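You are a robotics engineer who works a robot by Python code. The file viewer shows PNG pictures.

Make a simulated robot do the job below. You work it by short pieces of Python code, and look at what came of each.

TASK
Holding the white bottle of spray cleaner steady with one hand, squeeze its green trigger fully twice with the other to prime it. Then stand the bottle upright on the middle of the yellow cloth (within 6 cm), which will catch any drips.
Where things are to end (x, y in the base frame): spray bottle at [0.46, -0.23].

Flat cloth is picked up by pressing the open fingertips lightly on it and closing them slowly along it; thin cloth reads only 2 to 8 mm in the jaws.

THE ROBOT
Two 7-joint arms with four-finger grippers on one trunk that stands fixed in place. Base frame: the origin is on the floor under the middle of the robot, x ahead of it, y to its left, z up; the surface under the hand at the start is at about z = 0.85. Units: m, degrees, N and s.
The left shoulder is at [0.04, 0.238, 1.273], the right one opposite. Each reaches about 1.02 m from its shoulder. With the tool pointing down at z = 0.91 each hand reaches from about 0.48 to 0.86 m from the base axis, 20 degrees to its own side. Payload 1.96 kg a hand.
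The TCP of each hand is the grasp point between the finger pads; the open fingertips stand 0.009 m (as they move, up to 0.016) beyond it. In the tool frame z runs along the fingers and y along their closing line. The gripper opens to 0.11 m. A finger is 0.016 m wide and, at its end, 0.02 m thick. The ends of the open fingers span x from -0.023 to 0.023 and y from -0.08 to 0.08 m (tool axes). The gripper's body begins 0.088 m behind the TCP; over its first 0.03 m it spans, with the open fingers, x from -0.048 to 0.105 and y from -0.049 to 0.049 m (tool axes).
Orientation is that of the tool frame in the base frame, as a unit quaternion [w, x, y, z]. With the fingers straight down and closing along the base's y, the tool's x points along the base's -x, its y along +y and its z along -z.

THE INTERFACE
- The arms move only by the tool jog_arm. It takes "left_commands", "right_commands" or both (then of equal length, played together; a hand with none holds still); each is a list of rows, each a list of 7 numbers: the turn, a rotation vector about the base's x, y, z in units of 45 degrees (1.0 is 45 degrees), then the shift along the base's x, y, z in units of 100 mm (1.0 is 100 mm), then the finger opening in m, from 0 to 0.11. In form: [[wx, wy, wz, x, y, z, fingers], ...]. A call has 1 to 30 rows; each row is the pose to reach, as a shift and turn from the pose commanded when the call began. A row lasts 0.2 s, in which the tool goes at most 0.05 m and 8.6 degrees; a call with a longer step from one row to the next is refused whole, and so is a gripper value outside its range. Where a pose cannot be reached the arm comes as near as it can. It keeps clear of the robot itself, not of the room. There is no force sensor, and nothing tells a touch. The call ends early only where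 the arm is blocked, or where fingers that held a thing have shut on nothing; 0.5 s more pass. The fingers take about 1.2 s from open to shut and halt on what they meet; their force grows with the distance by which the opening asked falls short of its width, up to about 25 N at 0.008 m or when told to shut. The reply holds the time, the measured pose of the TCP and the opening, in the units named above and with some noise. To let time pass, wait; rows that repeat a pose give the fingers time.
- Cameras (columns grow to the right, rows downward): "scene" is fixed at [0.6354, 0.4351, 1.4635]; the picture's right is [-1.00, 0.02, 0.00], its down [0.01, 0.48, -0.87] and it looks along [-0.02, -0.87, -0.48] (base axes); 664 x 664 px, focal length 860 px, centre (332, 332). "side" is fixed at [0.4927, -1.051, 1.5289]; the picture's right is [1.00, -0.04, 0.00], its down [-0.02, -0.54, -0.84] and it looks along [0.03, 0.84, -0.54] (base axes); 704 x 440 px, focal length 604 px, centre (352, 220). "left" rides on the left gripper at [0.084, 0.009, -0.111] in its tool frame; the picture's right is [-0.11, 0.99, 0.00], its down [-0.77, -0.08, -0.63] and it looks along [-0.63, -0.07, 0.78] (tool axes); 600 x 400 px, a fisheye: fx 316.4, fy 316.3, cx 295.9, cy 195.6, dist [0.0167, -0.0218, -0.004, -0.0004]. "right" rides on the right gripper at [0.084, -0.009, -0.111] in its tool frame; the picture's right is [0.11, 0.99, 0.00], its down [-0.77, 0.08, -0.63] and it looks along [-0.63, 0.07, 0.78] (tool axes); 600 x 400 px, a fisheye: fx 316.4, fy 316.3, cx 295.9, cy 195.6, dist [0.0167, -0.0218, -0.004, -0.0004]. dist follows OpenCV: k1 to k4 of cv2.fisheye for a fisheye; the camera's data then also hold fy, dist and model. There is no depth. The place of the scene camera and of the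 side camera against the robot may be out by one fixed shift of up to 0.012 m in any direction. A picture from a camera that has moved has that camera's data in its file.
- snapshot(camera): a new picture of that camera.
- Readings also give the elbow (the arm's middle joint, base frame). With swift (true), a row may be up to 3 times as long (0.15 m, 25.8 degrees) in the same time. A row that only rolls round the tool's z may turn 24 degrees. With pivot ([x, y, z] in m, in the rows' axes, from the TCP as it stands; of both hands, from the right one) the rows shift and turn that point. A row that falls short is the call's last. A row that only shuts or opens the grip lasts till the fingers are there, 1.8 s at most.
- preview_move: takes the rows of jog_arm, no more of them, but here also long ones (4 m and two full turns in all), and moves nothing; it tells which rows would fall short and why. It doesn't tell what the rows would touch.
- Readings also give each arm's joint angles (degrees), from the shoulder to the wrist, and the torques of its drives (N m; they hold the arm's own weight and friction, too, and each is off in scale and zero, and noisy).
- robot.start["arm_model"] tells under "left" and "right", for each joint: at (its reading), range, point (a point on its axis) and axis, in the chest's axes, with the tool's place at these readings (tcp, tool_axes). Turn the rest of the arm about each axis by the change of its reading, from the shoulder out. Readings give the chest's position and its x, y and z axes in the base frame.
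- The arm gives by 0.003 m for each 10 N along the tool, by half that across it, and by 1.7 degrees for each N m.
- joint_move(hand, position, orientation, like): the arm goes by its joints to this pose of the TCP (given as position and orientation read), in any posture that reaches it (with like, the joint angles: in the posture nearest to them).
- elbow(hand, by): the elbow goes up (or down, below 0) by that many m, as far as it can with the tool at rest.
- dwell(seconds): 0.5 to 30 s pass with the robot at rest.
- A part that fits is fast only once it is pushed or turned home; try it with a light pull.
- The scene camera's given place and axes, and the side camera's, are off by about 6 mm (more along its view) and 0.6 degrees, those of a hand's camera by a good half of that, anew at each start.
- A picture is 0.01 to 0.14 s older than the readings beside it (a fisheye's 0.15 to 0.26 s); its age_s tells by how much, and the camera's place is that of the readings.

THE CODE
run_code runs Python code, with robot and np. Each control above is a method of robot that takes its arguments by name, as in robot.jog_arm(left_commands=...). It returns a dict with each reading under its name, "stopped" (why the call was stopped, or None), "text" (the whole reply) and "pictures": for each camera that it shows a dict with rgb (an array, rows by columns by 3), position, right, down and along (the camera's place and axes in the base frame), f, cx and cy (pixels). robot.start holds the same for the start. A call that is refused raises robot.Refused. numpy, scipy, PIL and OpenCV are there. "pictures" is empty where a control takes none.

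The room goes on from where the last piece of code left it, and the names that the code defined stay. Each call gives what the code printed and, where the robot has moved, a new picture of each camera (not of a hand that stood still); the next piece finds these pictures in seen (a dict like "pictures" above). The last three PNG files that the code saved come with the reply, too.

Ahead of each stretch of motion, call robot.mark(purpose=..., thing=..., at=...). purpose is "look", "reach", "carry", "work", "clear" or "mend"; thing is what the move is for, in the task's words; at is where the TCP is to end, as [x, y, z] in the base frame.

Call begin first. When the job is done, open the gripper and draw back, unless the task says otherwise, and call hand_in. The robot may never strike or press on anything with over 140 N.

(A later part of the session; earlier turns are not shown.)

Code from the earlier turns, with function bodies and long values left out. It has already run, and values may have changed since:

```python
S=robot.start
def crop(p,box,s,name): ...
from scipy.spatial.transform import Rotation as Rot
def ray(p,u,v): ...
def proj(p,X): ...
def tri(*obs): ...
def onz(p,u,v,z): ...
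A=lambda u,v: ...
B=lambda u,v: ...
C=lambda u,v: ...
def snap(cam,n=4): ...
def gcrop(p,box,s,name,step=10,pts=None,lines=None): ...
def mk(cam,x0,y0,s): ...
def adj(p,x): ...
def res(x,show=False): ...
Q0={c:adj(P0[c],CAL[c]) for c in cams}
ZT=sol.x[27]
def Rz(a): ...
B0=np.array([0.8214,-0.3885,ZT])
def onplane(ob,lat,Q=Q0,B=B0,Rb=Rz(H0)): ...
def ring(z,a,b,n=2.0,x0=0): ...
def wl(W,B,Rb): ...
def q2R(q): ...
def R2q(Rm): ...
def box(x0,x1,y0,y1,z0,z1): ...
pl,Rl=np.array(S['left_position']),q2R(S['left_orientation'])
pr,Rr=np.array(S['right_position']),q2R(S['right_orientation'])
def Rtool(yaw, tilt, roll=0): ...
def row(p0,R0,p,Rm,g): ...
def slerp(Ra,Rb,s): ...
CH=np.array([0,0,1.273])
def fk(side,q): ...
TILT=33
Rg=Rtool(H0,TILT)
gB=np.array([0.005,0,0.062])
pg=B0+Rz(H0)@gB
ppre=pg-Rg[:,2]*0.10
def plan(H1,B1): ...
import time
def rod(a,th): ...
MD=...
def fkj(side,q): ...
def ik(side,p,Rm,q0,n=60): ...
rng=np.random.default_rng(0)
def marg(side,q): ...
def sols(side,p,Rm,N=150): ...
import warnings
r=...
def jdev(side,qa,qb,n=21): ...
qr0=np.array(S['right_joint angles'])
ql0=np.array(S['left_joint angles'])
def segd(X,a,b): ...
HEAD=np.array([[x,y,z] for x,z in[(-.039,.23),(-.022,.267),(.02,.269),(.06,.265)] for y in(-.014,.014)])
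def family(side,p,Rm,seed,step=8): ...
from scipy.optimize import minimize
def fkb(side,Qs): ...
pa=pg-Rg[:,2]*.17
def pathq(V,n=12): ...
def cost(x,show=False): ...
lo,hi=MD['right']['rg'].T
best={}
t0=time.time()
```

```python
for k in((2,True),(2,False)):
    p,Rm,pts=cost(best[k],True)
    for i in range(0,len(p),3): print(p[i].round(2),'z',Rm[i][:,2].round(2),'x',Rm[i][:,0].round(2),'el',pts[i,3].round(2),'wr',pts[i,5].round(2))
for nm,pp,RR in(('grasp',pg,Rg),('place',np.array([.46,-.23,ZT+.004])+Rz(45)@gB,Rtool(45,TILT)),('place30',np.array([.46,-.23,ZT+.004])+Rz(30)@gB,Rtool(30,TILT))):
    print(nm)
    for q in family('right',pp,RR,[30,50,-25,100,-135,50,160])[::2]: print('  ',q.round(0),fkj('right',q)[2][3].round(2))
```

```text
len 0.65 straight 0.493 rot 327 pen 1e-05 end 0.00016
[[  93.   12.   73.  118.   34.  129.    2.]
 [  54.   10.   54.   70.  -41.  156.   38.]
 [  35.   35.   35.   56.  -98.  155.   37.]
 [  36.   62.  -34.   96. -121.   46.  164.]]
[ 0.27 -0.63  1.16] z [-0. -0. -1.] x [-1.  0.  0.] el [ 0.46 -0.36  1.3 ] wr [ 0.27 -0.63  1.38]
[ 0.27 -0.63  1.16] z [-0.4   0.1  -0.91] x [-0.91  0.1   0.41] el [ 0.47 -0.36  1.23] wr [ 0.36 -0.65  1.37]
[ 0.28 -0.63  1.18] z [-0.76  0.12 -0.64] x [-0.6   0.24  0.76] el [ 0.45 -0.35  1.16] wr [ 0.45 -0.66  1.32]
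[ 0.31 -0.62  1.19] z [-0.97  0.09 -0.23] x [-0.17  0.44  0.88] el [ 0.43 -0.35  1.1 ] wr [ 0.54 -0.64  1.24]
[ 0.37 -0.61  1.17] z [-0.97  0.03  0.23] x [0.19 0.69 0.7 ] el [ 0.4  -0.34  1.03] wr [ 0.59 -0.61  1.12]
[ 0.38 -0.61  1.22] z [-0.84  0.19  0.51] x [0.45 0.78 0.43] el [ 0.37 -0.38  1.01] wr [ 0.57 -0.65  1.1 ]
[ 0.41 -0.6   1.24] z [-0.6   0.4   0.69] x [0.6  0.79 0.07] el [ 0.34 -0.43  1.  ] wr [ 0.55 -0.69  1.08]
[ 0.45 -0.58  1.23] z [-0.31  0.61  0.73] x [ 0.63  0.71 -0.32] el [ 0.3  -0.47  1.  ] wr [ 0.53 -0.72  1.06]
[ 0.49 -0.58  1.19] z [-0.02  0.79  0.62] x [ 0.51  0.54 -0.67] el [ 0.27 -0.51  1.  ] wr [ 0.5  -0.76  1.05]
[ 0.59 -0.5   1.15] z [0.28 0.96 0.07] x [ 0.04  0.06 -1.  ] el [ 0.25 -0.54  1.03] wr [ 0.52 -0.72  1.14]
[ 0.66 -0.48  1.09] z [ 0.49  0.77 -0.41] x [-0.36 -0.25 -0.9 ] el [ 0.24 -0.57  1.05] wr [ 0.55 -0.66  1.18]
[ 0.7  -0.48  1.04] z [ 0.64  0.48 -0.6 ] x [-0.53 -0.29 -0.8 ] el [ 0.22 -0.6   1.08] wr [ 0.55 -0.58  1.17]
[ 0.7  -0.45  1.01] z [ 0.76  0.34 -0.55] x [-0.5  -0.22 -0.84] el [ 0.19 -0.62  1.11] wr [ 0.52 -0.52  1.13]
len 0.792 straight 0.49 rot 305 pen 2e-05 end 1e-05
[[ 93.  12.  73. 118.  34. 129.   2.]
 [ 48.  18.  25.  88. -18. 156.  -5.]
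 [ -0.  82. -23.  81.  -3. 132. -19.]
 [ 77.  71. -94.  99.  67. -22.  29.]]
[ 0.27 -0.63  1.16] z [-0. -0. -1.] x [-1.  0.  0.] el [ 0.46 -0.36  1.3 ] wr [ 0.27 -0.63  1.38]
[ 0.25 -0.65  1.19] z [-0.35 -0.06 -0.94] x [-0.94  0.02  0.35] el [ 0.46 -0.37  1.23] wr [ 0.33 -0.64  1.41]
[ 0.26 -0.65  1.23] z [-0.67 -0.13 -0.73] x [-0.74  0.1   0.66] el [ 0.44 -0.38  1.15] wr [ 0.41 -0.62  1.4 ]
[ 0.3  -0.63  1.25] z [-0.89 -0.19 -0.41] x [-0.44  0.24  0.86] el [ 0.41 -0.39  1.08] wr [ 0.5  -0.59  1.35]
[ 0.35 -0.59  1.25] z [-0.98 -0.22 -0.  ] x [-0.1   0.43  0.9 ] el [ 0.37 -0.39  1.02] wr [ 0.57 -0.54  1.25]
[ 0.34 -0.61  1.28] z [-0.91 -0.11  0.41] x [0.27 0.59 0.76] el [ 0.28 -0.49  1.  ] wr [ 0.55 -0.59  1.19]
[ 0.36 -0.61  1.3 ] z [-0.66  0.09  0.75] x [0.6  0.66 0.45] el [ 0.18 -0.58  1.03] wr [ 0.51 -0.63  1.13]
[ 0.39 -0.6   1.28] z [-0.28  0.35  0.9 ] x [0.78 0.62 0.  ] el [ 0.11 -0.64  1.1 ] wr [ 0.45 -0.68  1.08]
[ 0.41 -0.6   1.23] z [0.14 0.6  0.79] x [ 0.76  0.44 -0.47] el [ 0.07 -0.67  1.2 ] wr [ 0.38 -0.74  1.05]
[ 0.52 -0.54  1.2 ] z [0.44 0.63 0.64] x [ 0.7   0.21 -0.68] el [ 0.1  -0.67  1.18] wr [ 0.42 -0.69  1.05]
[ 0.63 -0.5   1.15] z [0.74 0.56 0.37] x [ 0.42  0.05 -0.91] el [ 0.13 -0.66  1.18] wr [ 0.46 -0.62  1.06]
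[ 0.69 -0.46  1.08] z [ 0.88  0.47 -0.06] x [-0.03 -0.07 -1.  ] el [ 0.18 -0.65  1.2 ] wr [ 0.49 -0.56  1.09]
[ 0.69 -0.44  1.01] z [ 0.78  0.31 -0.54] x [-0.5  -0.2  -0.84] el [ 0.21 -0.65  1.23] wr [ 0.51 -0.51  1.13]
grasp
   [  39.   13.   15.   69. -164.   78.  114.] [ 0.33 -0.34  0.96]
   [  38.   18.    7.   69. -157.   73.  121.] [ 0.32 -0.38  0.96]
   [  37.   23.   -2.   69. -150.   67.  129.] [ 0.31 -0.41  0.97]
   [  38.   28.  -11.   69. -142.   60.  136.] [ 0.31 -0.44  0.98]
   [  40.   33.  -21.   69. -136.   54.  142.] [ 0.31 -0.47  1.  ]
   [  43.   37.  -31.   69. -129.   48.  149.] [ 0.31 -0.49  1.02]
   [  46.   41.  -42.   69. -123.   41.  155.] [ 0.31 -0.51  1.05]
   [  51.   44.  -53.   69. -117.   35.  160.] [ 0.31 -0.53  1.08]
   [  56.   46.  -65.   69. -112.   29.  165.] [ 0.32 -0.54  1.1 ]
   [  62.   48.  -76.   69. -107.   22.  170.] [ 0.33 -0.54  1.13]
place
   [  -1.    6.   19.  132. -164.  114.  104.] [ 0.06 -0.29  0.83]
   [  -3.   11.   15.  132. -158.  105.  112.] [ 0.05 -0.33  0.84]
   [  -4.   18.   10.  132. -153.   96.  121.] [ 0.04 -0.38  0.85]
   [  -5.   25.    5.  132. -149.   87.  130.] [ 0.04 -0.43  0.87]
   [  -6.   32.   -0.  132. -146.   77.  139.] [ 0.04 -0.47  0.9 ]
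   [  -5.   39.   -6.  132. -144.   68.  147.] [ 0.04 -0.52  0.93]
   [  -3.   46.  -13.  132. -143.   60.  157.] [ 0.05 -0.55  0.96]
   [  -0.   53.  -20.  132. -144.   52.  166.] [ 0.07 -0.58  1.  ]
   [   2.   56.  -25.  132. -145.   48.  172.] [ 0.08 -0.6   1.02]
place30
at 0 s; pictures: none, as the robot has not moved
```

```python
seeds={1:[[[55,0,55,95,70,0,-20],[40,62,-45,98,77,-42,15]],[[45,10,35,95,70,-30,-20],[40,62,-45,98,77,-42,15]],[[75,-5,85,100,60,-30,-40],[40,62,-45,98,77,-42,15]]],
2:[[[75,-5,85,100,60,20,-30],[35,15,25,90,70,-60,-10],[40,62,-45,98,77,-42,15]],[[60,0,60,95,70,0,-30],[30,25,10,90,70,-60,-10],[40,62,-45,98,77,-42,15]]]}
for nv in(1,2):
    rs=[minimize(cost,np.array(x0,float).ravel()/57.3,method='L-BFGS-B',bounds=list(zip((lo+8)/57.3,(hi-8)/57.3))*(nv+1),options=dict(maxiter=400)) for x0 in seeds[nv]]
    s=min(rs,key=lambda s:s.fun);print(nv,[round(r.fun,3) for r in rs]);p,Rm,pts=cost(s.x,True);best[nv,'s']=s.x
    for i in range(0,len(p),3): print(p[i].round(2),'z',Rm[i][:,2].round(2),'x',Rm[i][:,0].round(2),'el',pts[i,3].round(2),'wr',pts[i,5].round(2))
print('pen holder',tri((Q0['scene'],172,313),(Q0['right'],243,302)),tri((Q0['scene'],167,258),(Q0['right'],239,334.5)))
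print('table front edge',[onz(Q0['right'],u,v,ZT) for u,v in((57,86),(205,65),(330,64),(450,75),(590,110))])
```

```text
1 [np.float64(1.718), np.float64(1.718), np.float64(2.008)]
len 1.046 straight 0.489 rot 305 pen 8e-05 end 2e-05
[[ 93.  12.  73. 118.  34. 129.   2.]
 [ -1.  55.  13.  87.  -1. 156. -28.]
 [ 34.  63. -35.  99.  78. -45.  14.]]
[ 0.27 -0.63  1.16] z [-0. -0. -1.] x [-1.  0.  0.] el [ 0.46 -0.36  1.3 ] wr [ 0.27 -0.63  1.38]
[ 0.18 -0.69  1.19] z [-0.52 -0.13 -0.84] x [-0.85  0.05  0.52] el [ 0.42 -0.44  1.15] wr [ 0.3  -0.66  1.38]
[ 0.16 -0.72  1.25] z [-0.9  -0.2  -0.38] x [-0.41  0.16  0.9 ] el [ 0.31 -0.5   1.04] wr [ 0.37 -0.67  1.34]
[ 0.21 -0.72  1.28] z [-0.94 -0.19  0.27] x [0.21 0.29 0.93] el [ 0.18 -0.56  1.  ] wr [ 0.43 -0.68  1.22]
[ 0.27 -0.71  1.23] z [-0.57 -0.09  0.82] x [0.72 0.42 0.55] el [ 0.07 -0.6   1.02] wr [ 0.4  -0.69  1.05]
[ 0.43 -0.62  1.29] z [-0.1   0.08  0.99] x [0.96 0.26 0.07] el [ 0.11 -0.61  1.04] wr [ 0.45 -0.64  1.07]
[ 0.6  -0.55  1.28] z [0.54 0.17 0.83] x [ 0.81  0.17 -0.56] el [ 0.14 -0.61  1.06] wr [ 0.48 -0.59  1.09]
[ 0.72 -0.49  1.16] z [0.93 0.28 0.22] x [ 0.21  0.06 -0.98] el [ 0.17 -0.62  1.08] wr [ 0.5  -0.55  1.11]
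[ 0.69 -0.44  1.01] z [ 0.78  0.32 -0.54] x [-0.5  -0.2  -0.84] el [ 0.19 -0.62  1.11] wr [ 0.51 -0.51  1.13]
2 [np.float64(1.468), np.float64(1.468)]
len 0.792 straight 0.49 rot 304 pen 2e-05 end 1e-05
[[ 93.  12.  73. 118.  34. 129.   2.]
 [ 48.  18.  26.  87. -19. 156.  -4.]
 [ -0.  82. -23.  81.  -3. 132. -19.]
 [ 77.  71. -94.  99.  67. -21.  30.]]
[ 0.27 -0.63  1.16] z [-0. -0. -1.] x [-1.  0.  0.] el [ 0.46 -0.36  1.3 ] wr [ 0.27 -0.63  1.38]
[ 0.25 -0.65  1.19] z [-0.35 -0.06 -0.93] x [-0.94  0.02  0.35] el [ 0.46 -0.37  1.23] wr [ 0.33 -0.64  1.41]
[ 0.26 -0.65  1.23] z [-0.67 -0.12 -0.73] x [-0.74  0.11  0.66] el [ 0.44 -0.38  1.15] wr [ 0.41 -0.62  1.4 ]
[ 0.3  -0.63  1.25] z [-0.9  -0.18 -0.4 ] x [-0.43  0.26  0.86] el [ 0.41 -0.39  1.08] wr [ 0.5  -0.59  1.34]
[ 0.35 -0.59  1.24] z [-0.98 -0.21  0.01] x [-0.09  0.45  0.89] el [ 0.37 -0.39  1.02] wr [ 0.58 -0.55  1.24]
[ 0.34 -0.61  1.28] z [-0.91 -0.1   0.41] x [0.28 0.6  0.75] el [ 0.28 -0.49  1.  ] wr [ 0.55 -0.59  1.19]
[ 0.36 -0.61  1.3 ] z [-0.66  0.1   0.75] x [0.6  0.67 0.44] el [ 0.18 -0.58  1.03] wr [ 0.51 -0.64  1.13]
[ 0.39 -0.6   1.28] z [-0.27  0.36  0.89] x [ 0.78  0.62 -0.01] el [ 0.11 -0.64  1.1 ] wr [ 0.45 -0.68  1.08]
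[ 0.41 -0.6   1.23] z [0.14 0.61 0.78] x [ 0.76  0.44 -0.48] el [ 0.07 -0.67  1.2 ] wr [ 0.38 -0.74  1.05]
[ 0.52 -0.54  1.19] z [0.44 0.63 0.64] x [ 0.7   0.21 -0.69] el [ 0.1  -0.67  1.18] wr [ 0.42 -0.68  1.05]
[ 0.63 -0.5   1.14] z [0.74 0.56 0.37] x [ 0.42  0.05 -0.91] el [ 0.14 -0.66  1.18] wr [ 0.46 -0.62  1.06]
[ 0.69 -0.46  1.08] z [ 0.88  0.47 -0.06] x [-0.03 -0.07 -1.  ] el [ 0.18 -0.65  1.2 ] wr [ 0.49 -0.56  1.09]
[ 0.69 -0.44  1.01] z [ 0.78  0.31 -0.54] x [-0.5  -0.2  -0.84] el [ 0.21 -0.65  1.23] wr [ 0.51 -0.51  1.13]
pen holder (array([ 0.8519, -0.7037,  0.8574]), array([0.0011, 0.0011])) (array([ 0.8506, -0.704 ,  0.947 ]), array([0.0011, 0.0011]))
table front edge [array([ 0.3282, -1.017 ,  0.853 ]), array([ 0.3037, -0.7546,  0.853 ]), array([ 0.2894, -0.5886,  0.853 ]), array([ 0.2737, -0.4151,  0.853 ]), array([ 0.2474, -0.0701,  0.853 ])]
at 0 s; pictures: none, as the robot has not moved
```

```python
def cost(x,show=False,wr=.3):
    V=np.vstack([qr0,x.reshape(-1,7)*57.3]);Qs=pathq(V);p,Rm,pts=fkb('right',Qs)
    Lp=np.linalg.norm(np.diff(p,axis=0),axis=1).sum();Lr=np.linalg.norm(np.diff(Rm,axis=0),axis=(1,2)).sum()/1.414
    Lq=np.linalg.norm(np.diff(V,axis=0),axis=1).sum()/57.3
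    el=pts[:,3];h=lambda v:(np.maximum(v,0)**2).sum()
    pen=h(pa[2]-p[:,2])+h(np.minimum(.98-el[:,2],el[:,0]-.15))+h(np.minimum(el[:,1]+.27,el[:,2]-1.06))+h(.13-np.linalg.norm(p[:,:2]-B0[:2],axis=1))+h(1.02-pts[:,5,2])
    cam=p+Rm@np.array([.115,0,-.115]);pen+=h(.96-cam[:,2])+h(p[:,0]-.82)
    end=np.sum((p[-1]-pa)**2)+.05*np.sum((Rm[-1]-Rg)**2)+h((V[-1,2]+25)/200)
    if show: print('len',round(Lp,3),'straight',np.linalg.norm(p[-1]-p[0]).round(3),'rot',round(np.degrees(Lr)),'pen',round(pen,5),'end',round(end,5));print(V.round(0));return p,Rm,pts
    return Lp+wr*Lr+.02*Lq+100*pen+300*end
for wr in(.2,.35):
  for nv in(1,2):
    rs=[minimize(cost,np.array(x0,float).ravel()/57.3,args=(False,wr),method='L-BFGS-B',bounds=list(zip((lo+10)/57.3,(hi-10)/57.3))*(nv+1),options=dict(maxiter=400)) for x0 in seeds[nv]]
    s=min(rs,key=lambda s:s.fun);print(wr,nv,[round(r.fun,3) for r in rs]);p,Rm,pts=cost(s.x,True);best[nv,wr]=s.x
    for i in range(0,len(p),4): print(p[i].round(2),'z',Rm[i][:,2].round(2),'x',Rm[i][:,0].round(2),'el',pts[i,3].round(2),'wr',pts[i,5].round(2))
```

```text
0.2 1 [np.float64(2.485), np.float64(2.211), np.float64(2.531)]
len 1.015 straight 0.49 rot 305 pen 4e-05 end 1e-05
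[[ 93.  12.  73. 118.  34. 129.   2.]
 [-11.  51.  15.  98.  10. 146. -28.]
 [ 29.  58. -25.  99.  78. -52.  12.]]
[ 0.27 -0.63  1.16] z [-0. -0. -1.] x [-1.  0.  0.] el [ 0.46 -0.36  1.3 ] wr [ 0.27 -0.63  1.38]
[ 0.16 -0.7   1.2 ] z [-0.7  -0.19 -0.69] x [-0.71  0.07  0.7 ] el [ 0.38 -0.45  1.09] wr [ 0.31 -0.65  1.36]
[ 0.18 -0.71  1.26] z [-0.95 -0.28  0.11] x [0.05 0.21 0.98] el [ 0.2  -0.53  0.98] wr [ 0.39 -0.64  1.24]
[ 0.26 -0.68  1.21] z [-0.47 -0.22  0.86] x [0.77 0.37 0.52] el [ 0.02 -0.59  1.  ] wr [ 0.36 -0.63  1.02]
[ 0.48 -0.58  1.27] z [0.24 0.01 0.97] x [ 0.94  0.25 -0.23] el [ 0.09 -0.6   1.01] wr [ 0.43 -0.59  1.05]
[ 0.68 -0.5   1.18] z [0.89 0.22 0.39] x [ 0.37  0.15 -0.92] el [ 0.14 -0.6   1.04] wr [ 0.48 -0.55  1.09]
[ 0.69 -0.44  1.01] z [ 0.78  0.31 -0.54] x [-0.5  -0.2  -0.84] el [ 0.19 -0.61  1.07] wr [ 0.51 -0.51  1.13]
0.2 2 [np.float64(1.966), np.float64(1.966)]
len 0.766 straight 0.49 rot 303 pen 2e-05 end 1e-05
[[ 93.  12.  73. 118.  34. 129.   2.]
 [ 44.  18.  26.  89. -16. 154.  -5.]
 [ -6.  80. -21.  84.   4. 128. -19.]
 [ 74.  71. -91.  99.  68. -22.  28.]]
[ 0.27 -0.63  1.16] z [-0. -0. -1.] x [-1.  0.  0.] el [ 0.46 -0.36  1.3 ] wr [ 0.27 -0.63  1.38]
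[ 0.25 -0.65  1.2 ] z [-0.48 -0.09 -0.87] x [-0.88  0.03  0.48] el [ 0.45 -0.37  1.19] wr [ 0.36 -0.63  1.4 ]
[ 0.28 -0.64  1.24] z [-0.85 -0.18 -0.5 ] x [-0.52  0.17  0.83] el [ 0.42 -0.38  1.09] wr [ 0.47 -0.6   1.35]
[ 0.35 -0.6   1.22] z [-0.97 -0.23  0.04] x [-0.05  0.4   0.92] el [ 0.35 -0.39  0.99] wr [ 0.57 -0.54  1.21]
[ 0.34 -0.62  1.27] z [-0.81 -0.09  0.58] x [0.43 0.58 0.69] el [ 0.22 -0.52  0.98] wr [ 0.52 -0.6   1.14]
[ 0.38 -0.61  1.27] z [-0.34  0.19  0.92] x [0.77 0.62 0.16] el [ 0.11 -0.62  1.06] wr [ 0.46 -0.65  1.06]
[ 0.41 -0.6   1.21] z [0.23 0.52 0.82] x [ 0.76  0.43 -0.49] el [ 0.06 -0.67  1.19] wr [ 0.36 -0.72  1.02]
[ 0.56 -0.52  1.16] z [0.61 0.55 0.56] x [ 0.58  0.17 -0.8 ] el [ 0.1  -0.66  1.17] wr [ 0.42 -0.65  1.03]
[ 0.67 -0.47  1.08] z [0.87 0.48 0.07] x [ 0.09 -0.01 -1.  ] el [ 0.16 -0.66  1.18] wr [ 0.48 -0.58  1.07]
[ 0.69 -0.44  1.01] z [ 0.78  0.31 -0.54] x [-0.5  -0.2  -0.84] el [ 0.21 -0.65  1.22] wr [ 0.51 -0.51  1.13]
0.35 1 [np.float64(3.006), np.float64(3.006), np.float64(3.03)]
len 1.01 straight 0.489 rot 305 pen 6e-05 end 3e-05
[[ 93.  12.  73. 118.  34. 129.   2.]
 [ -1.  48.  14.  90.   4. 146. -27.]
 [ 29.  58. -25.  99.  78. -51.  12.]]
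[ 0.27 -0.63  1.16] z [-0. -0. -1.] x [-1.  0.  0.] el [ 0.46 -0.36  1.3 ] wr [ 0.27 -0.63  1.38]
[ 0.17 -0.7   1.2 ] z [-0.68 -0.18 -0.71] x [-0.73  0.04  0.69] el [ 0.39 -0.44  1.1 ] wr [ 0.33 -0.66  1.37]
[ 0.2  -0.71  1.26] z [-0.97 -0.24  0.07] x [0.03 0.16 0.99] el [ 0.24 -0.52  0.99] wr [ 0.42 -0.66  1.25]
[ 0.28 -0.69  1.21] z [-0.54 -0.16  0.83] x [0.77 0.31 0.56] el [ 0.07 -0.57  0.98] wr [ 0.4  -0.65  1.02]
[ 0.5  -0.6   1.28] z [0.18 0.01 0.98] x [ 0.96  0.19 -0.18] el [ 0.12 -0.59  1.01] wr [ 0.46 -0.6   1.06]
[ 0.69 -0.51  1.19] z [0.88 0.19 0.42] x [ 0.41  0.13 -0.9 ] el [ 0.16 -0.6   1.04] wr [ 0.49 -0.55  1.1 ]
[ 0.69 -0.44  1.01] z [ 0.78  0.31 -0.53] x [-0.5  -0.2  -0.84] el [ 0.19 -0.61  1.08] wr [ 0.51 -0.51  1.13]
0.35 2 [np.float64(2.759), np.float64(2.759)]
len 0.769 straight 0.491 rot 302 pen 1e-05 end 1e-05
[[ 93.  12.  73. 118.  34. 129.   2.]
 [ 44.  18.  26.  88. -18. 154.  -6.]
 [ -6.  80. -20.  85.   7. 123. -18.]
 [ 75.  71. -92.  99.  68. -22.  29.]]
[ 0.27 -0.63  1.16] z [-0. -0. -1.] x [-1.  0.  0.] el [ 0.46 -0.36  1.3 ] wr [ 0.27 -0.63  1.38]
[ 0.25 -0.65  1.2 ] z [-0.49 -0.08 -0.87] x [-0.87  0.03  0.49] el [ 0.45 -0.38  1.19] wr [ 0.36 -0.63  1.4 ]
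[ 0.28 -0.64  1.24] z [-0.86 -0.16 -0.48] x [-0.5   0.17  0.85] el [ 0.41 -0.38  1.09] wr [ 0.48 -0.6   1.35]
[ 0.35 -0.6   1.23] z [-0.98 -0.2   0.08] x [-0.01  0.4   0.92] el [ 0.35 -0.39  0.99] wr [ 0.57 -0.55  1.21]
[ 0.34 -0.62  1.27] z [-0.8  -0.07  0.6 ] x [0.46 0.57 0.68] el [ 0.22 -0.52  0.98] wr [ 0.52 -0.6   1.14]
[ 0.38 -0.61  1.27] z [-0.33  0.2   0.92] x [0.79 0.6  0.15] el [ 0.11 -0.62  1.05] wr [ 0.46 -0.65  1.06]
[ 0.42 -0.6   1.21] z [0.25 0.51 0.82] x [ 0.77  0.41 -0.49] el [ 0.06 -0.67  1.18] wr [ 0.36 -0.71  1.02]
[ 0.57 -0.52  1.16] z [0.63 0.54 0.56] x [ 0.57  0.17 -0.81] el [ 0.11 -0.66  1.17] wr [ 0.42 -0.64  1.03]
[ 0.68 -0.46  1.08] z [0.87 0.49 0.06] x [ 0.07 -0.   -1.  ] el [ 0.16 -0.65  1.18] wr [ 0.48 -0.57  1.07]
[ 0.69 -0.44  1.01] z [ 0.78  0.31 -0.54] x [-0.5  -0.2  -0.84] el [ 0.21 -0.65  1.23] wr [ 0.51 -0.51  1.13]
at 0 s; pictures: none, as the robot has not moved
```

```python
def circ(c,a,r):
    a=a/np.linalg.norm(a);u=np.cross(a,[.1,.2,1.]);u/=np.linalg.norm(u);v=np.cross(a,u);t=np.linspace(0,2*np.pi,41)[:,None]
    return c+r*(u*np.cos(t)+v*np.sin(t))
def armwire(side,q):
    p,Rm,pts,J=fkj(side,q);ax=J[3:].T/.3
    return [circ(pts[4]+(pts[5]-pts[4])*s,ax[4],.042) for s in(-.2,0,.3,.6,.9)]+[circ(pts[3]+ax[3]*s,ax[3],.055) for s in(-.045,.045)]+[pts[1:]]
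gcrop(Q0['side'],(0,0,400,260),3,'a.png',0,lines=armwire('right',qr0))
gcrop(Q0['scene'],(420,0,664,160),4,'b.png',0,lines=armwire('right',qr0))
for B1 in([.46,-.23],[.47,-.24]):
  for H1 in(45,60,75,90,105,120):
    Bv=np.r_[B1,ZT+.004];Rh=Rtool(H1,TILT);ph=Bv+Rz(H1)@gB;hd=HEAD@Rz(H1).T+Bv
    fam=family('right',ph,Rh,[100,-10,140,125,81,125,-40])
    for q in fam[:3:2]:
        pts=fkj('right',q)[2];print(B1,H1,q.round(0),pts[3].round(2),'fore',round(segd(hd,pts[4]-(pts[5]-pts[4])*.3,pts[5]),3),'elbow',np.linalg.norm(hd-pts[3],axis=1).min().round(3))
```

```text
[0.46, -0.23] 45 [ 96. -10. 147. 132.  82. 131. -48.] [ 0.48 -0.18  1.29] fore 0.054 elbow 0.169
[0.46, -0.23] 45 [ 92. -16. 141. 132.  77. 143. -51.] [ 0.47 -0.14  1.26] fore 0.033 elbow 0.148
[0.46, -0.23] 60 [ 99.  -6. 147. 125.  73. 120. -48.] [ 0.48 -0.21  1.31] fore 0.073 elbow 0.189
[0.46, -0.23] 60 [ 96. -10. 142. 125.  69. 130. -51.] [ 0.48 -0.18  1.29] fore 0.054 elbow 0.169
[0.46, -0.23] 75 [101.  -4. 147. 118.  63. 112. -45.] [ 0.48 -0.23  1.33] fore 0.088 elbow 0.203
[0.46, -0.23] 75 [ 98.  -8. 143. 118.  60. 121. -49.] [ 0.48 -0.2   1.31] fore 0.071 elbow 0.183
[0.46, -0.23] 90 [101.  -4. 147. 110.  52. 109. -44.] [ 0.48 -0.23  1.33] fore 0.095 elbow 0.207
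[0.46, -0.23] 90 [ 99.  -7. 142. 110.  50. 117. -48.] [ 0.48 -0.2   1.31] fore 0.079 elbow 0.187
[0.46, -0.23] 105 [101.  -5. 147. 102.  41. 108. -44.] [ 0.48 -0.22  1.33] fore 0.096 elbow 0.205
[0.46, -0.23] 105 [ 99.  -8. 143. 102.  40. 115. -48.] [ 0.48 -0.2   1.31] fore 0.084 elbow 0.189
[0.46, -0.23] 120 [100.  -7. 147.  95.  30. 109. -45.] [ 0.48 -0.2   1.32] fore 0.095 elbow 0.199
[0.46, -0.23] 120 [ 97. -11. 140.  95.  30. 118. -52.] [ 0.48 -0.18  1.3 ] fore 0.079 elbow 0.179
[0.47, -0.24] 45 [ 97.  -9. 147. 130.  83. 128. -45.] [ 0.48 -0.19  1.3 ] fore 0.059 elbow 0.175
[0.47, -0.24] 45 [ 93. -14. 141. 130.  78. 140. -48.] [ 0.47 -0.15  1.27] fore 0.038 elbow 0.154
[0.47, -0.24] 60 [100.  -4. 147. 123.  73. 118. -45.] [ 0.48 -0.22  1.32] fore 0.077 elbow 0.194
[0.47, -0.24] 60 [ 96. -10. 141. 123.  69. 130. -49.] [ 0.48 -0.18  1.29] fore 0.055 elbow 0.169
[0.47, -0.24] 75 [101.  -2. 147. 116.  62. 111. -43.] [ 0.48 -0.24  1.33] fore 0.09 elbow 0.206
[0.47, -0.24] 75 [ 98.  -7. 142. 116.  60. 121. -47.] [ 0.48 -0.21  1.31] fore 0.071 elbow 0.183
[0.47, -0.24] 90 [101.  -2. 147. 108.  51. 108. -42.] [ 0.48 -0.24  1.33] fore 0.096 elbow 0.208
[0.47, -0.24] 90 [ 98.  -6. 142. 108.  49. 118. -47.] [ 0.48 -0.21  1.31] fore 0.078 elbow 0.186
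[0.47, -0.24] 105 [101.  -3. 147. 100.  39. 109. -42.] [ 0.48 -0.23  1.33] fore 0.096 elbow 0.204
[0.47, -0.24] 105 [ 99.  -6. 143. 100.  39. 115. -47.] [ 0.48 -0.21  1.31] fore 0.083 elbow 0.188
[0.47, -0.24] 120 [100.  -5. 147.  93.  28. 110. -44.] [ 0.48 -0.22  1.32] fore 0.093 elbow 0.196
[0.47, -0.24] 120 [ 97.  -9. 140.  93.  28. 119. -51.] [ 0.48 -0.19  1.3 ] fore 0.077 elbow 0.177
at 0 s; pictures: a.png, b.png
```

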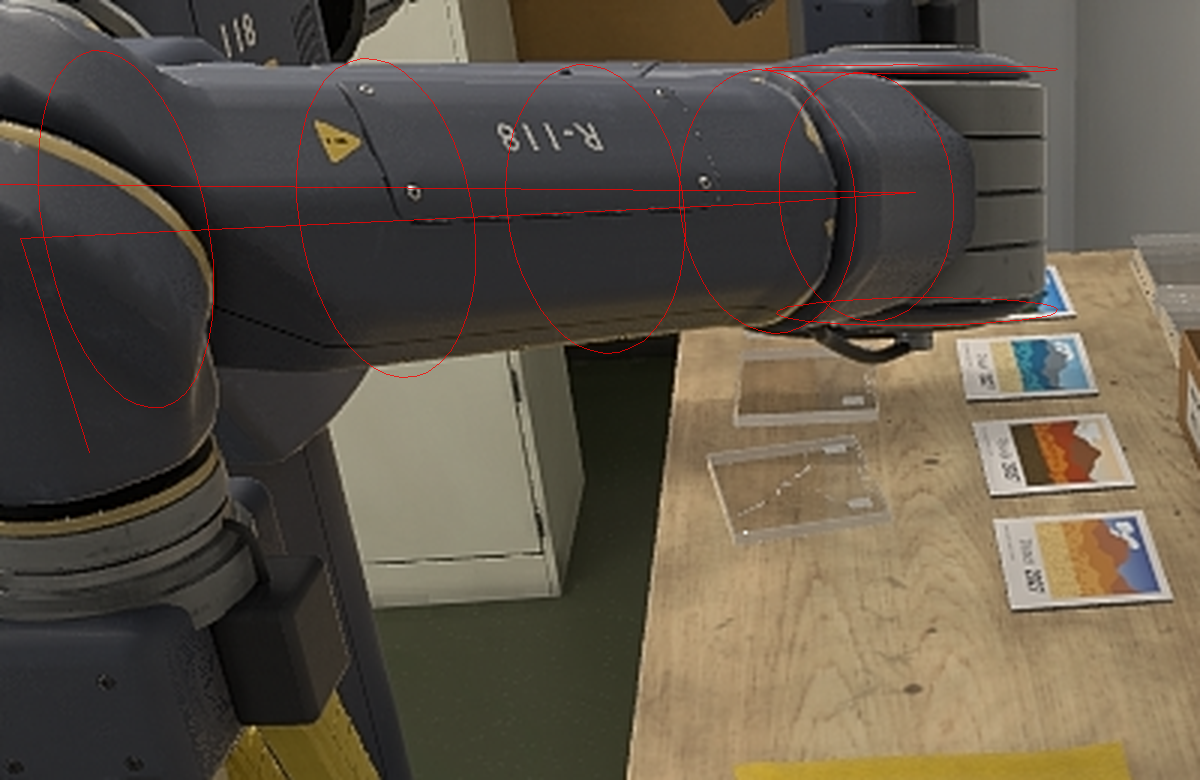

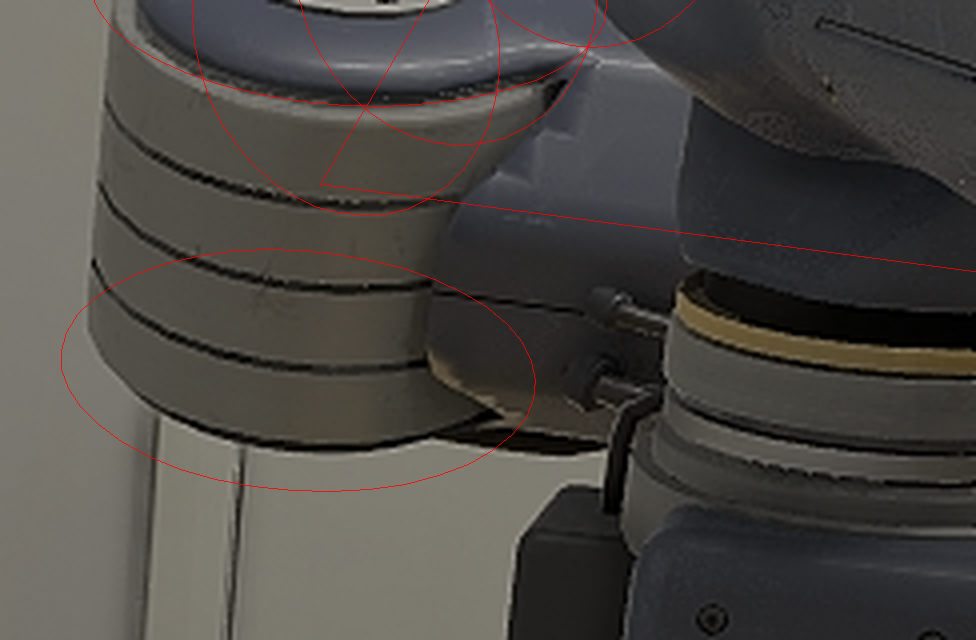

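```python
def prev(Lw,Rw,pl=pl,Rl=Rl,pr=pr,Rr=Rr):
    return robot.preview_move(left_commands=[row(pl,Rl,*w) for w in Lw],right_commands=[row(pr,Rr,*w) for w in Rw])['text']
H2=88;B2=np.array([.46,-.233,ZT+.004]);Rp=Rtool(H2,TILT);pp=B2+Rz(H2)@gB
def plan(H1,B1,roll):
    Rh=Rtool(H1,TILT);ph=B1+Rz(H1)@gB
    Rs=Rtool(H1-90,0,roll);ps=B1+Rz(H1)@np.array([.0145,-.008,.190]);ps0=ps-Rs[:,2]*.07;ps1=ps-Rs[:,2]*.2
    Rw=[((pr+ppre)/2,slerp(Rr,Rg,.5),.11),(ppre,Rg,.11),(pg,Rg,.11),(pg+[0,0,.04],Rg,.06)];Lw=[(pl,Rl,.11)]*4
    for s in(.25,.5,.75,1):
        Rw.append(((pg+[0,0,.04])*(1-s)+ph*s,slerp(Rg,Rh,s),.06));Lw.append((pl*(1-s)+ps0*s,slerp(Rl,Rs,s),.085))
    Rw+=[(ph,Rh,.06)]*2;Lw+=[(ps,Rs,.085),(ps1,Rs,.085)]
    Rw+=[(pp+[0,0,.03],Rp,.06),(pp,Rp,.06),(pp-Rp[:,2]*.12,Rp,.11)];Lw+=[Lw[-1]]*3
    return Lw,Rw
for B1 in([.56,-.26],[.60,-.29]):
  for H1 in(15,22,30,40):
    for roll in(0,180): print(B1,H1,roll,prev(*plan(H1,np.r_[B1,ZT+.035],roll)))
```

```text
[0.56, -0.26] 15 0 left hand would fall short: row 5 (row 5: the arm would meet the other arm; short by 0.046 m and 23.0 degrees; another posture of the arm reaches the last pose)
[0.56, -0.26] 15 180 left hand would fall short: row 5 (row 5: the arm would meet the other arm; short by 0.047 m and 33.0 degrees; another posture of the arm reaches the last pose)
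[0.56, -0.26] 22 0 left hand would fall short: row 5, 7, 8, 9, 10 (row 5: the arm would meet the other arm; short by 0.046 m and 22.0 degrees; another posture of the arm reaches the last pose)
[0.56, -0.26] 22 180 left hand would fall short: row 5 (row 5: the arm would meet the other arm; short by 0.046 m and 34.0 degrees; another posture of the arm reaches the last pose)
[0.56, -0.26] 30 0 left hand would fall short: row 5, 7, 8, 9, 10, 11, 12, 13 (row 5: the arm would meet the other arm; short by 0.042 m and 20.0 degrees; another posture of the arm reaches the last pose)
[0.56, -0.26] 30 180 left hand would fall short: row 5, 9 (row 5: the arm would meet the other arm; short by 0.045 m and 35.0 degrees; another posture of the arm reaches the last pose)
[0.56, -0.26] 40 0 left hand would fall short: row 5, 7, 8, 9, 10, 11, 12, 13 (row 5: the arm would meet the other arm; short by 0.042 m and 19.0 degrees; another posture of the arm reaches the last pose)
[0.56, -0.26] 40 180 left hand would fall short: row 5, 8, 9, 10, 11, 12, 13 (row 5: the arm would meet the other arm; short by 0.046 m and 38.0 degrees; another posture of the arm reaches the last pose)
[0.6, -0.29] 15 0 left hand would fall short: row 5 (row 5: the arm would meet the other arm; short by 0.056 m and 23.0 degrees; another posture of the arm reaches the last pose)
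[0.6, -0.29] 15 180 left hand would fall short: row 5 (row 5: the arm would meet the other arm; short by 0.062 m and 36.0 degrees; another posture of the arm reaches the last pose)
[0.6, -0.29] 22 0 left hand would fall short: row 5 (row 5: the arm would meet the other arm; short by 0.055 m and 22.0 degrees; another posture of the arm reaches the last pose)
[0.6, -0.29] 22 180 left hand would fall short: row 5 (row 5: the arm would meet the other arm; short by 0.061 m and 37.0 degrees; another posture of the arm reaches the last pose)
[0.6, -0.29] 30 0 left hand would fall short: row 5, 7, 8, 9, 10, 11, 12, 13 (row 5: the arm would meet the other arm; short by 0.052 m and 20.0 degrees; another posture of the arm reaches the last pose)
[0.6, -0.29] 30 180 left hand would fall short: row 5, 9, 10 (row 5: the arm would meet the other arm; short by 0.06 m and 38.0 degrees; another posture of the arm reaches the last pose)
[0.6, -0.29] 40 0 left hand would fall short: row 5, 7, 8, 9, 10, 11, 12, 13 (row 5: the arm would meet the other arm; short by 0.051 m and 19.0 degrees; another posture of the arm reaches the last pose)
[0.6, -0.29] 40 180 left hand would fall short: row 5, 8, 9, 10, 11, 12, 13 (row 5: the arm would meet the other arm; short by 0.059 m and 39.0 degrees; another posture of the arm reaches the last pose)
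at 0 s; pictures: scene, side
```

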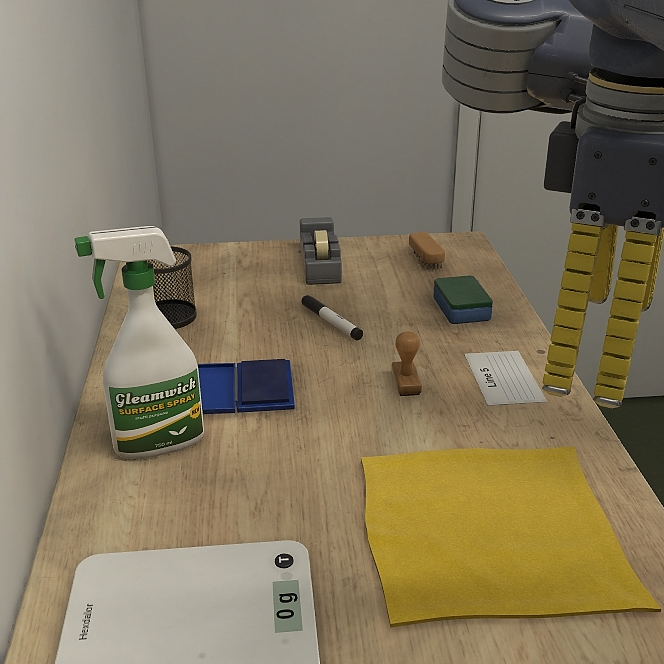

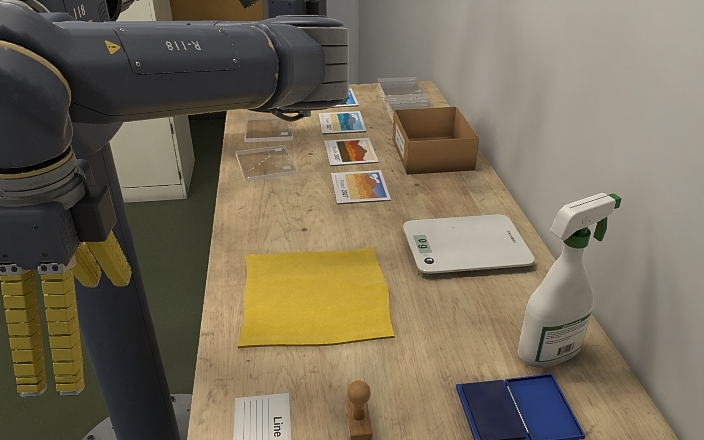

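```python
def ease(n,a=.25):
    t=np.linspace(0,1,n*20+1);v=np.minimum(1,np.minimum(t,1-t)/a);s=np.r_[0,np.cumsum((v[1:]+v[:-1])/2)];return (s/s[-1])[20::20]
def bez(C,s):
    C=np.array(C,float);t=np.linspace(0,1,201)
    from scipy.special import comb
    n=len(C)-1;Pp=sum(comb(n,i)*(t**i*(1-t)**(n-i))[:,None]*C[i] for i in range(n+1))
    l=np.r_[0,np.cumsum(np.linalg.norm(np.diff(Pp,axis=0),axis=1))];l/=l[-1]
    return np.stack([np.interp(s,l,Pp[:,k]) for k in range(3)],-1)
H1=22;B1=np.array([.58,-.28,ZT+.035]);Rh=Rtool(H1,TILT);ph=B1+Rz(H1)@gB
Rs=Rtool(H1-90,0,180);ps=B1+Rz(H1)@np.array([.0145,-.008,.190]);ps0=ps-Rs[:,2]*.07;ps1=ps-Rs[:,2]*.24
ppre=pg-Rg[:,2]*.10
E=ease(22)
R1=[(bez([pr,pg-Rg[:,2]*.25,ppre],s),slerp(Rr,Rg,s**1.3),.11) for s in E]
L1=[(pl+(ps1-pl)*s,slerp(Rl,Rs,s),.11-.025*s) for s in E]
R2=[(pg,Rg,.11)]+[(bez([pg,pg+[0,0,.06],ph+[.08,-.04,.02],ph],s),Rg,.06) for s in(.1,.4,.7,1)]+[(ph,Rh,.06)]*2+[(pp,Rp,.06)]
L2=[(ps1,Rs,.085)]+[(ps1+(ps0-ps1)*s**2,Rs,.085) for s in(.1,.4,.7,1)]+[(ps,Rs,.085),(ps1,Rs,.085),(ps1,Rs,.085)]
print(ps1,prev(L1+L2,R1+R2))
for side,Wp,q in(('right',R1+R2,qr0),('left',L1+L2,ql0)):
    for i,w in enumerate(Wp):
        q,e=ik(side,w[0],w[1],q)
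        if i%3==0 or i>21:print(side,i,w[0].round(3),q.round(0),round(e,2),fkj(side,q)[2][3].round(2))
def steps(rows):
    a=np.vstack([np.zeros(7),rows]);Rr_=Rot.from_rotvec(a[:,:3]*45,degrees=True)
    return np.linalg.norm(np.diff(a[:,3:6],axis=0),axis=1).max()/10,np.degrees((Rr_[1:]*Rr_[:-1].inv()).magnitude()).max()
print(steps([row(pl,Rl,*w) for w in L1]),steps([row(pr,Rr,*w) for w in R1]))
```

```text
[ 0.5065 -0.0595  1.078 ] left hand would fall short: row 25 (row 25: the arm would meet the other arm; short by 0.02 m and 0.0 degrees; another posture of the arm reaches the last pose)
right 0 [ 0.269 -0.632  1.156] [ 93.  12.  73. 118.  34. 129.   2.] 0.01 [ 0.47 -0.36  1.3 ]
right 3 [ 0.31  -0.613  1.144] [ 91.   8.  75. 118.  35. 132.   5.] 0.0 [ 0.47 -0.33  1.29]
right 6 [ 0.393 -0.575  1.119] [ 89.   0.  77. 117.  41. 138.   8.] 0.0 [ 0.48 -0.27  1.27]
right 9 [ 0.482 -0.535  1.089] [ 84.  -6.  79. 115.  51. 145.  12.] 0.01 [ 0.48 -0.22  1.24]
right 12 [ 0.571 -0.495  1.057] [ 76. -10.  77. 110.  67. 153.  18.] 0.05 [ 0.47 -0.19  1.17]
right 15 [ 0.658 -0.456  1.02 ] [ 59.  -9.  64. 103. 103. 150.  42.] 0.0 [ 0.43 -0.2   1.06]
right 18 [ 0.726 -0.427  0.984] [ 61. -12.  72.  93. 129. 125.  54.] 0.01 [ 0.43 -0.18  1.07]
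right 21 [ 0.748 -0.418  0.969] [ 62. -12.  75.  88. 136. 118.  54.] 0.04 [ 0.43 -0.18  1.07]
right 22 [ 0.826 -0.387  0.915] [ 65. -11.  83.  69. 144.  93.  62.] 0.0 [ 0.44 -0.19  1.09]
right 23 [ 0.814 -0.382  0.939] [ 65. -13.  81.  75. 141.  98.  62.] 0.01 [ 0.44 -0.17  1.1 ]
right 24 [ 0.739 -0.349  0.962] [ 61. -21.  77.  95. 135. 115.  54.] 0.0 [ 0.42 -0.11  1.08]
right 25 [ 0.661 -0.314  0.962] [ 40. -21.  53. 111. 146. 126.  68.] 0.01 [ 0.33 -0.1   0.96]
right 26 [ 0.585 -0.278  0.95 ] [ 27. -23.  45. 125. 150. 130.  73.] 0.01 [ 0.25 -0.09  0.91]
right 27 [ 0.585 -0.278  0.95 ] [ 27. -23.  45. 125. 150. 130.  73.] 0.01 [ 0.25 -0.09  0.91]
right 28 [ 0.585 -0.278  0.95 ] [ 27. -23.  45. 125. 150. 130.  73.] 0.01 [ 0.25 -0.09  0.91]
right 29 [ 0.46  -0.228  0.919] [ 13.   2.  20. 114. 164. 164.  35.] 72.01 [ 0.17 -0.27  0.85]
left 0 [ 0.444 -0.056  1.174] [ 109.   11.  -92.  109. -103.  103. -140.] 0.02 [0.46 0.29 1.42]
left 3 [ 0.449 -0.056  1.166] [ 104.   15.  -88.  108. -100.  100. -134.] 0.0 [0.46 0.32 1.38]
left 6 [ 0.46  -0.057  1.15 ] [  92.   21.  -80.  107.  -96.   92. -120.] 0.01 [0.46 0.37 1.29]
left 9 [ 0.471 -0.057  1.132] [  78.   28.  -71.  109.  -92.   79. -103.] 0.01 [0.44 0.42 1.2 ]
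left 12 [ 0.483 -0.058  1.115] [ 63.  32. -63. 113. -92.  61. -83.] 0.01 [0.4  0.45 1.11]
left 15 [ 0.494 -0.059  1.097] [ 49.  34. -57. 119. -99.  42. -57.] 0.05 [0.34 0.46 1.03]
left 18 [ 0.503 -0.059  1.083] [  35.   31.  -50.  123. -123.   32.  -26.] 0.02 [0.29 0.44 0.96]
left 21 [ 0.507 -0.059  1.078] [  29.   27.  -45.  124. -133.   34.  -18.] 0.08 [0.26 0.42 0.93]
left 22 [ 0.507 -0.059  1.078] [  29.   27.  -45.  124. -133.   34.  -18.] 0.08 [0.26 0.42 0.93]
left 23 [ 0.507 -0.061  1.078] [  29.   27.  -45.  124. -133.   34.  -18.] 0.01 [0.26 0.42 0.93]
left 24 [ 0.517 -0.085  1.078] [  31.   23.  -46.  121. -135.   35.  -17.] 0.01 [0.27 0.39 0.93]
left 25 [ 0.538 -0.137  1.078] [  33.   16.  -48.  115. -139.   36.  -17.] 0.08 [0.29 0.34 0.92]
left 26 [ 0.57  -0.217  1.078] [  37.    6.  -51.  104. -141.   35.  -18.] 0.0 [0.32 0.26 0.93]
left 27 [ 0.596 -0.282  1.078] [  41.   -1.  -52.   92. -140.   31.  -20.] 0.0 [0.34 0.2  0.95]
left 28 [ 0.507 -0.059  1.078] [  29.   27.  -45.  124. -133.   34.  -17.] 0.01 [0.26 0.42 0.93]
left 29 [ 0.507 -0.059  1.078] [  29.   27.  -45.  124. -133.   34.  -17.] 0.01 [0.26 0.42 0.93]
(np.float64(0.00700697858996472), np.float64(9.088945438286242)) (np.float64(0.03404755637086225), np.float64(4.435892785231238))
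at 0 s; pictures: scene, side
```

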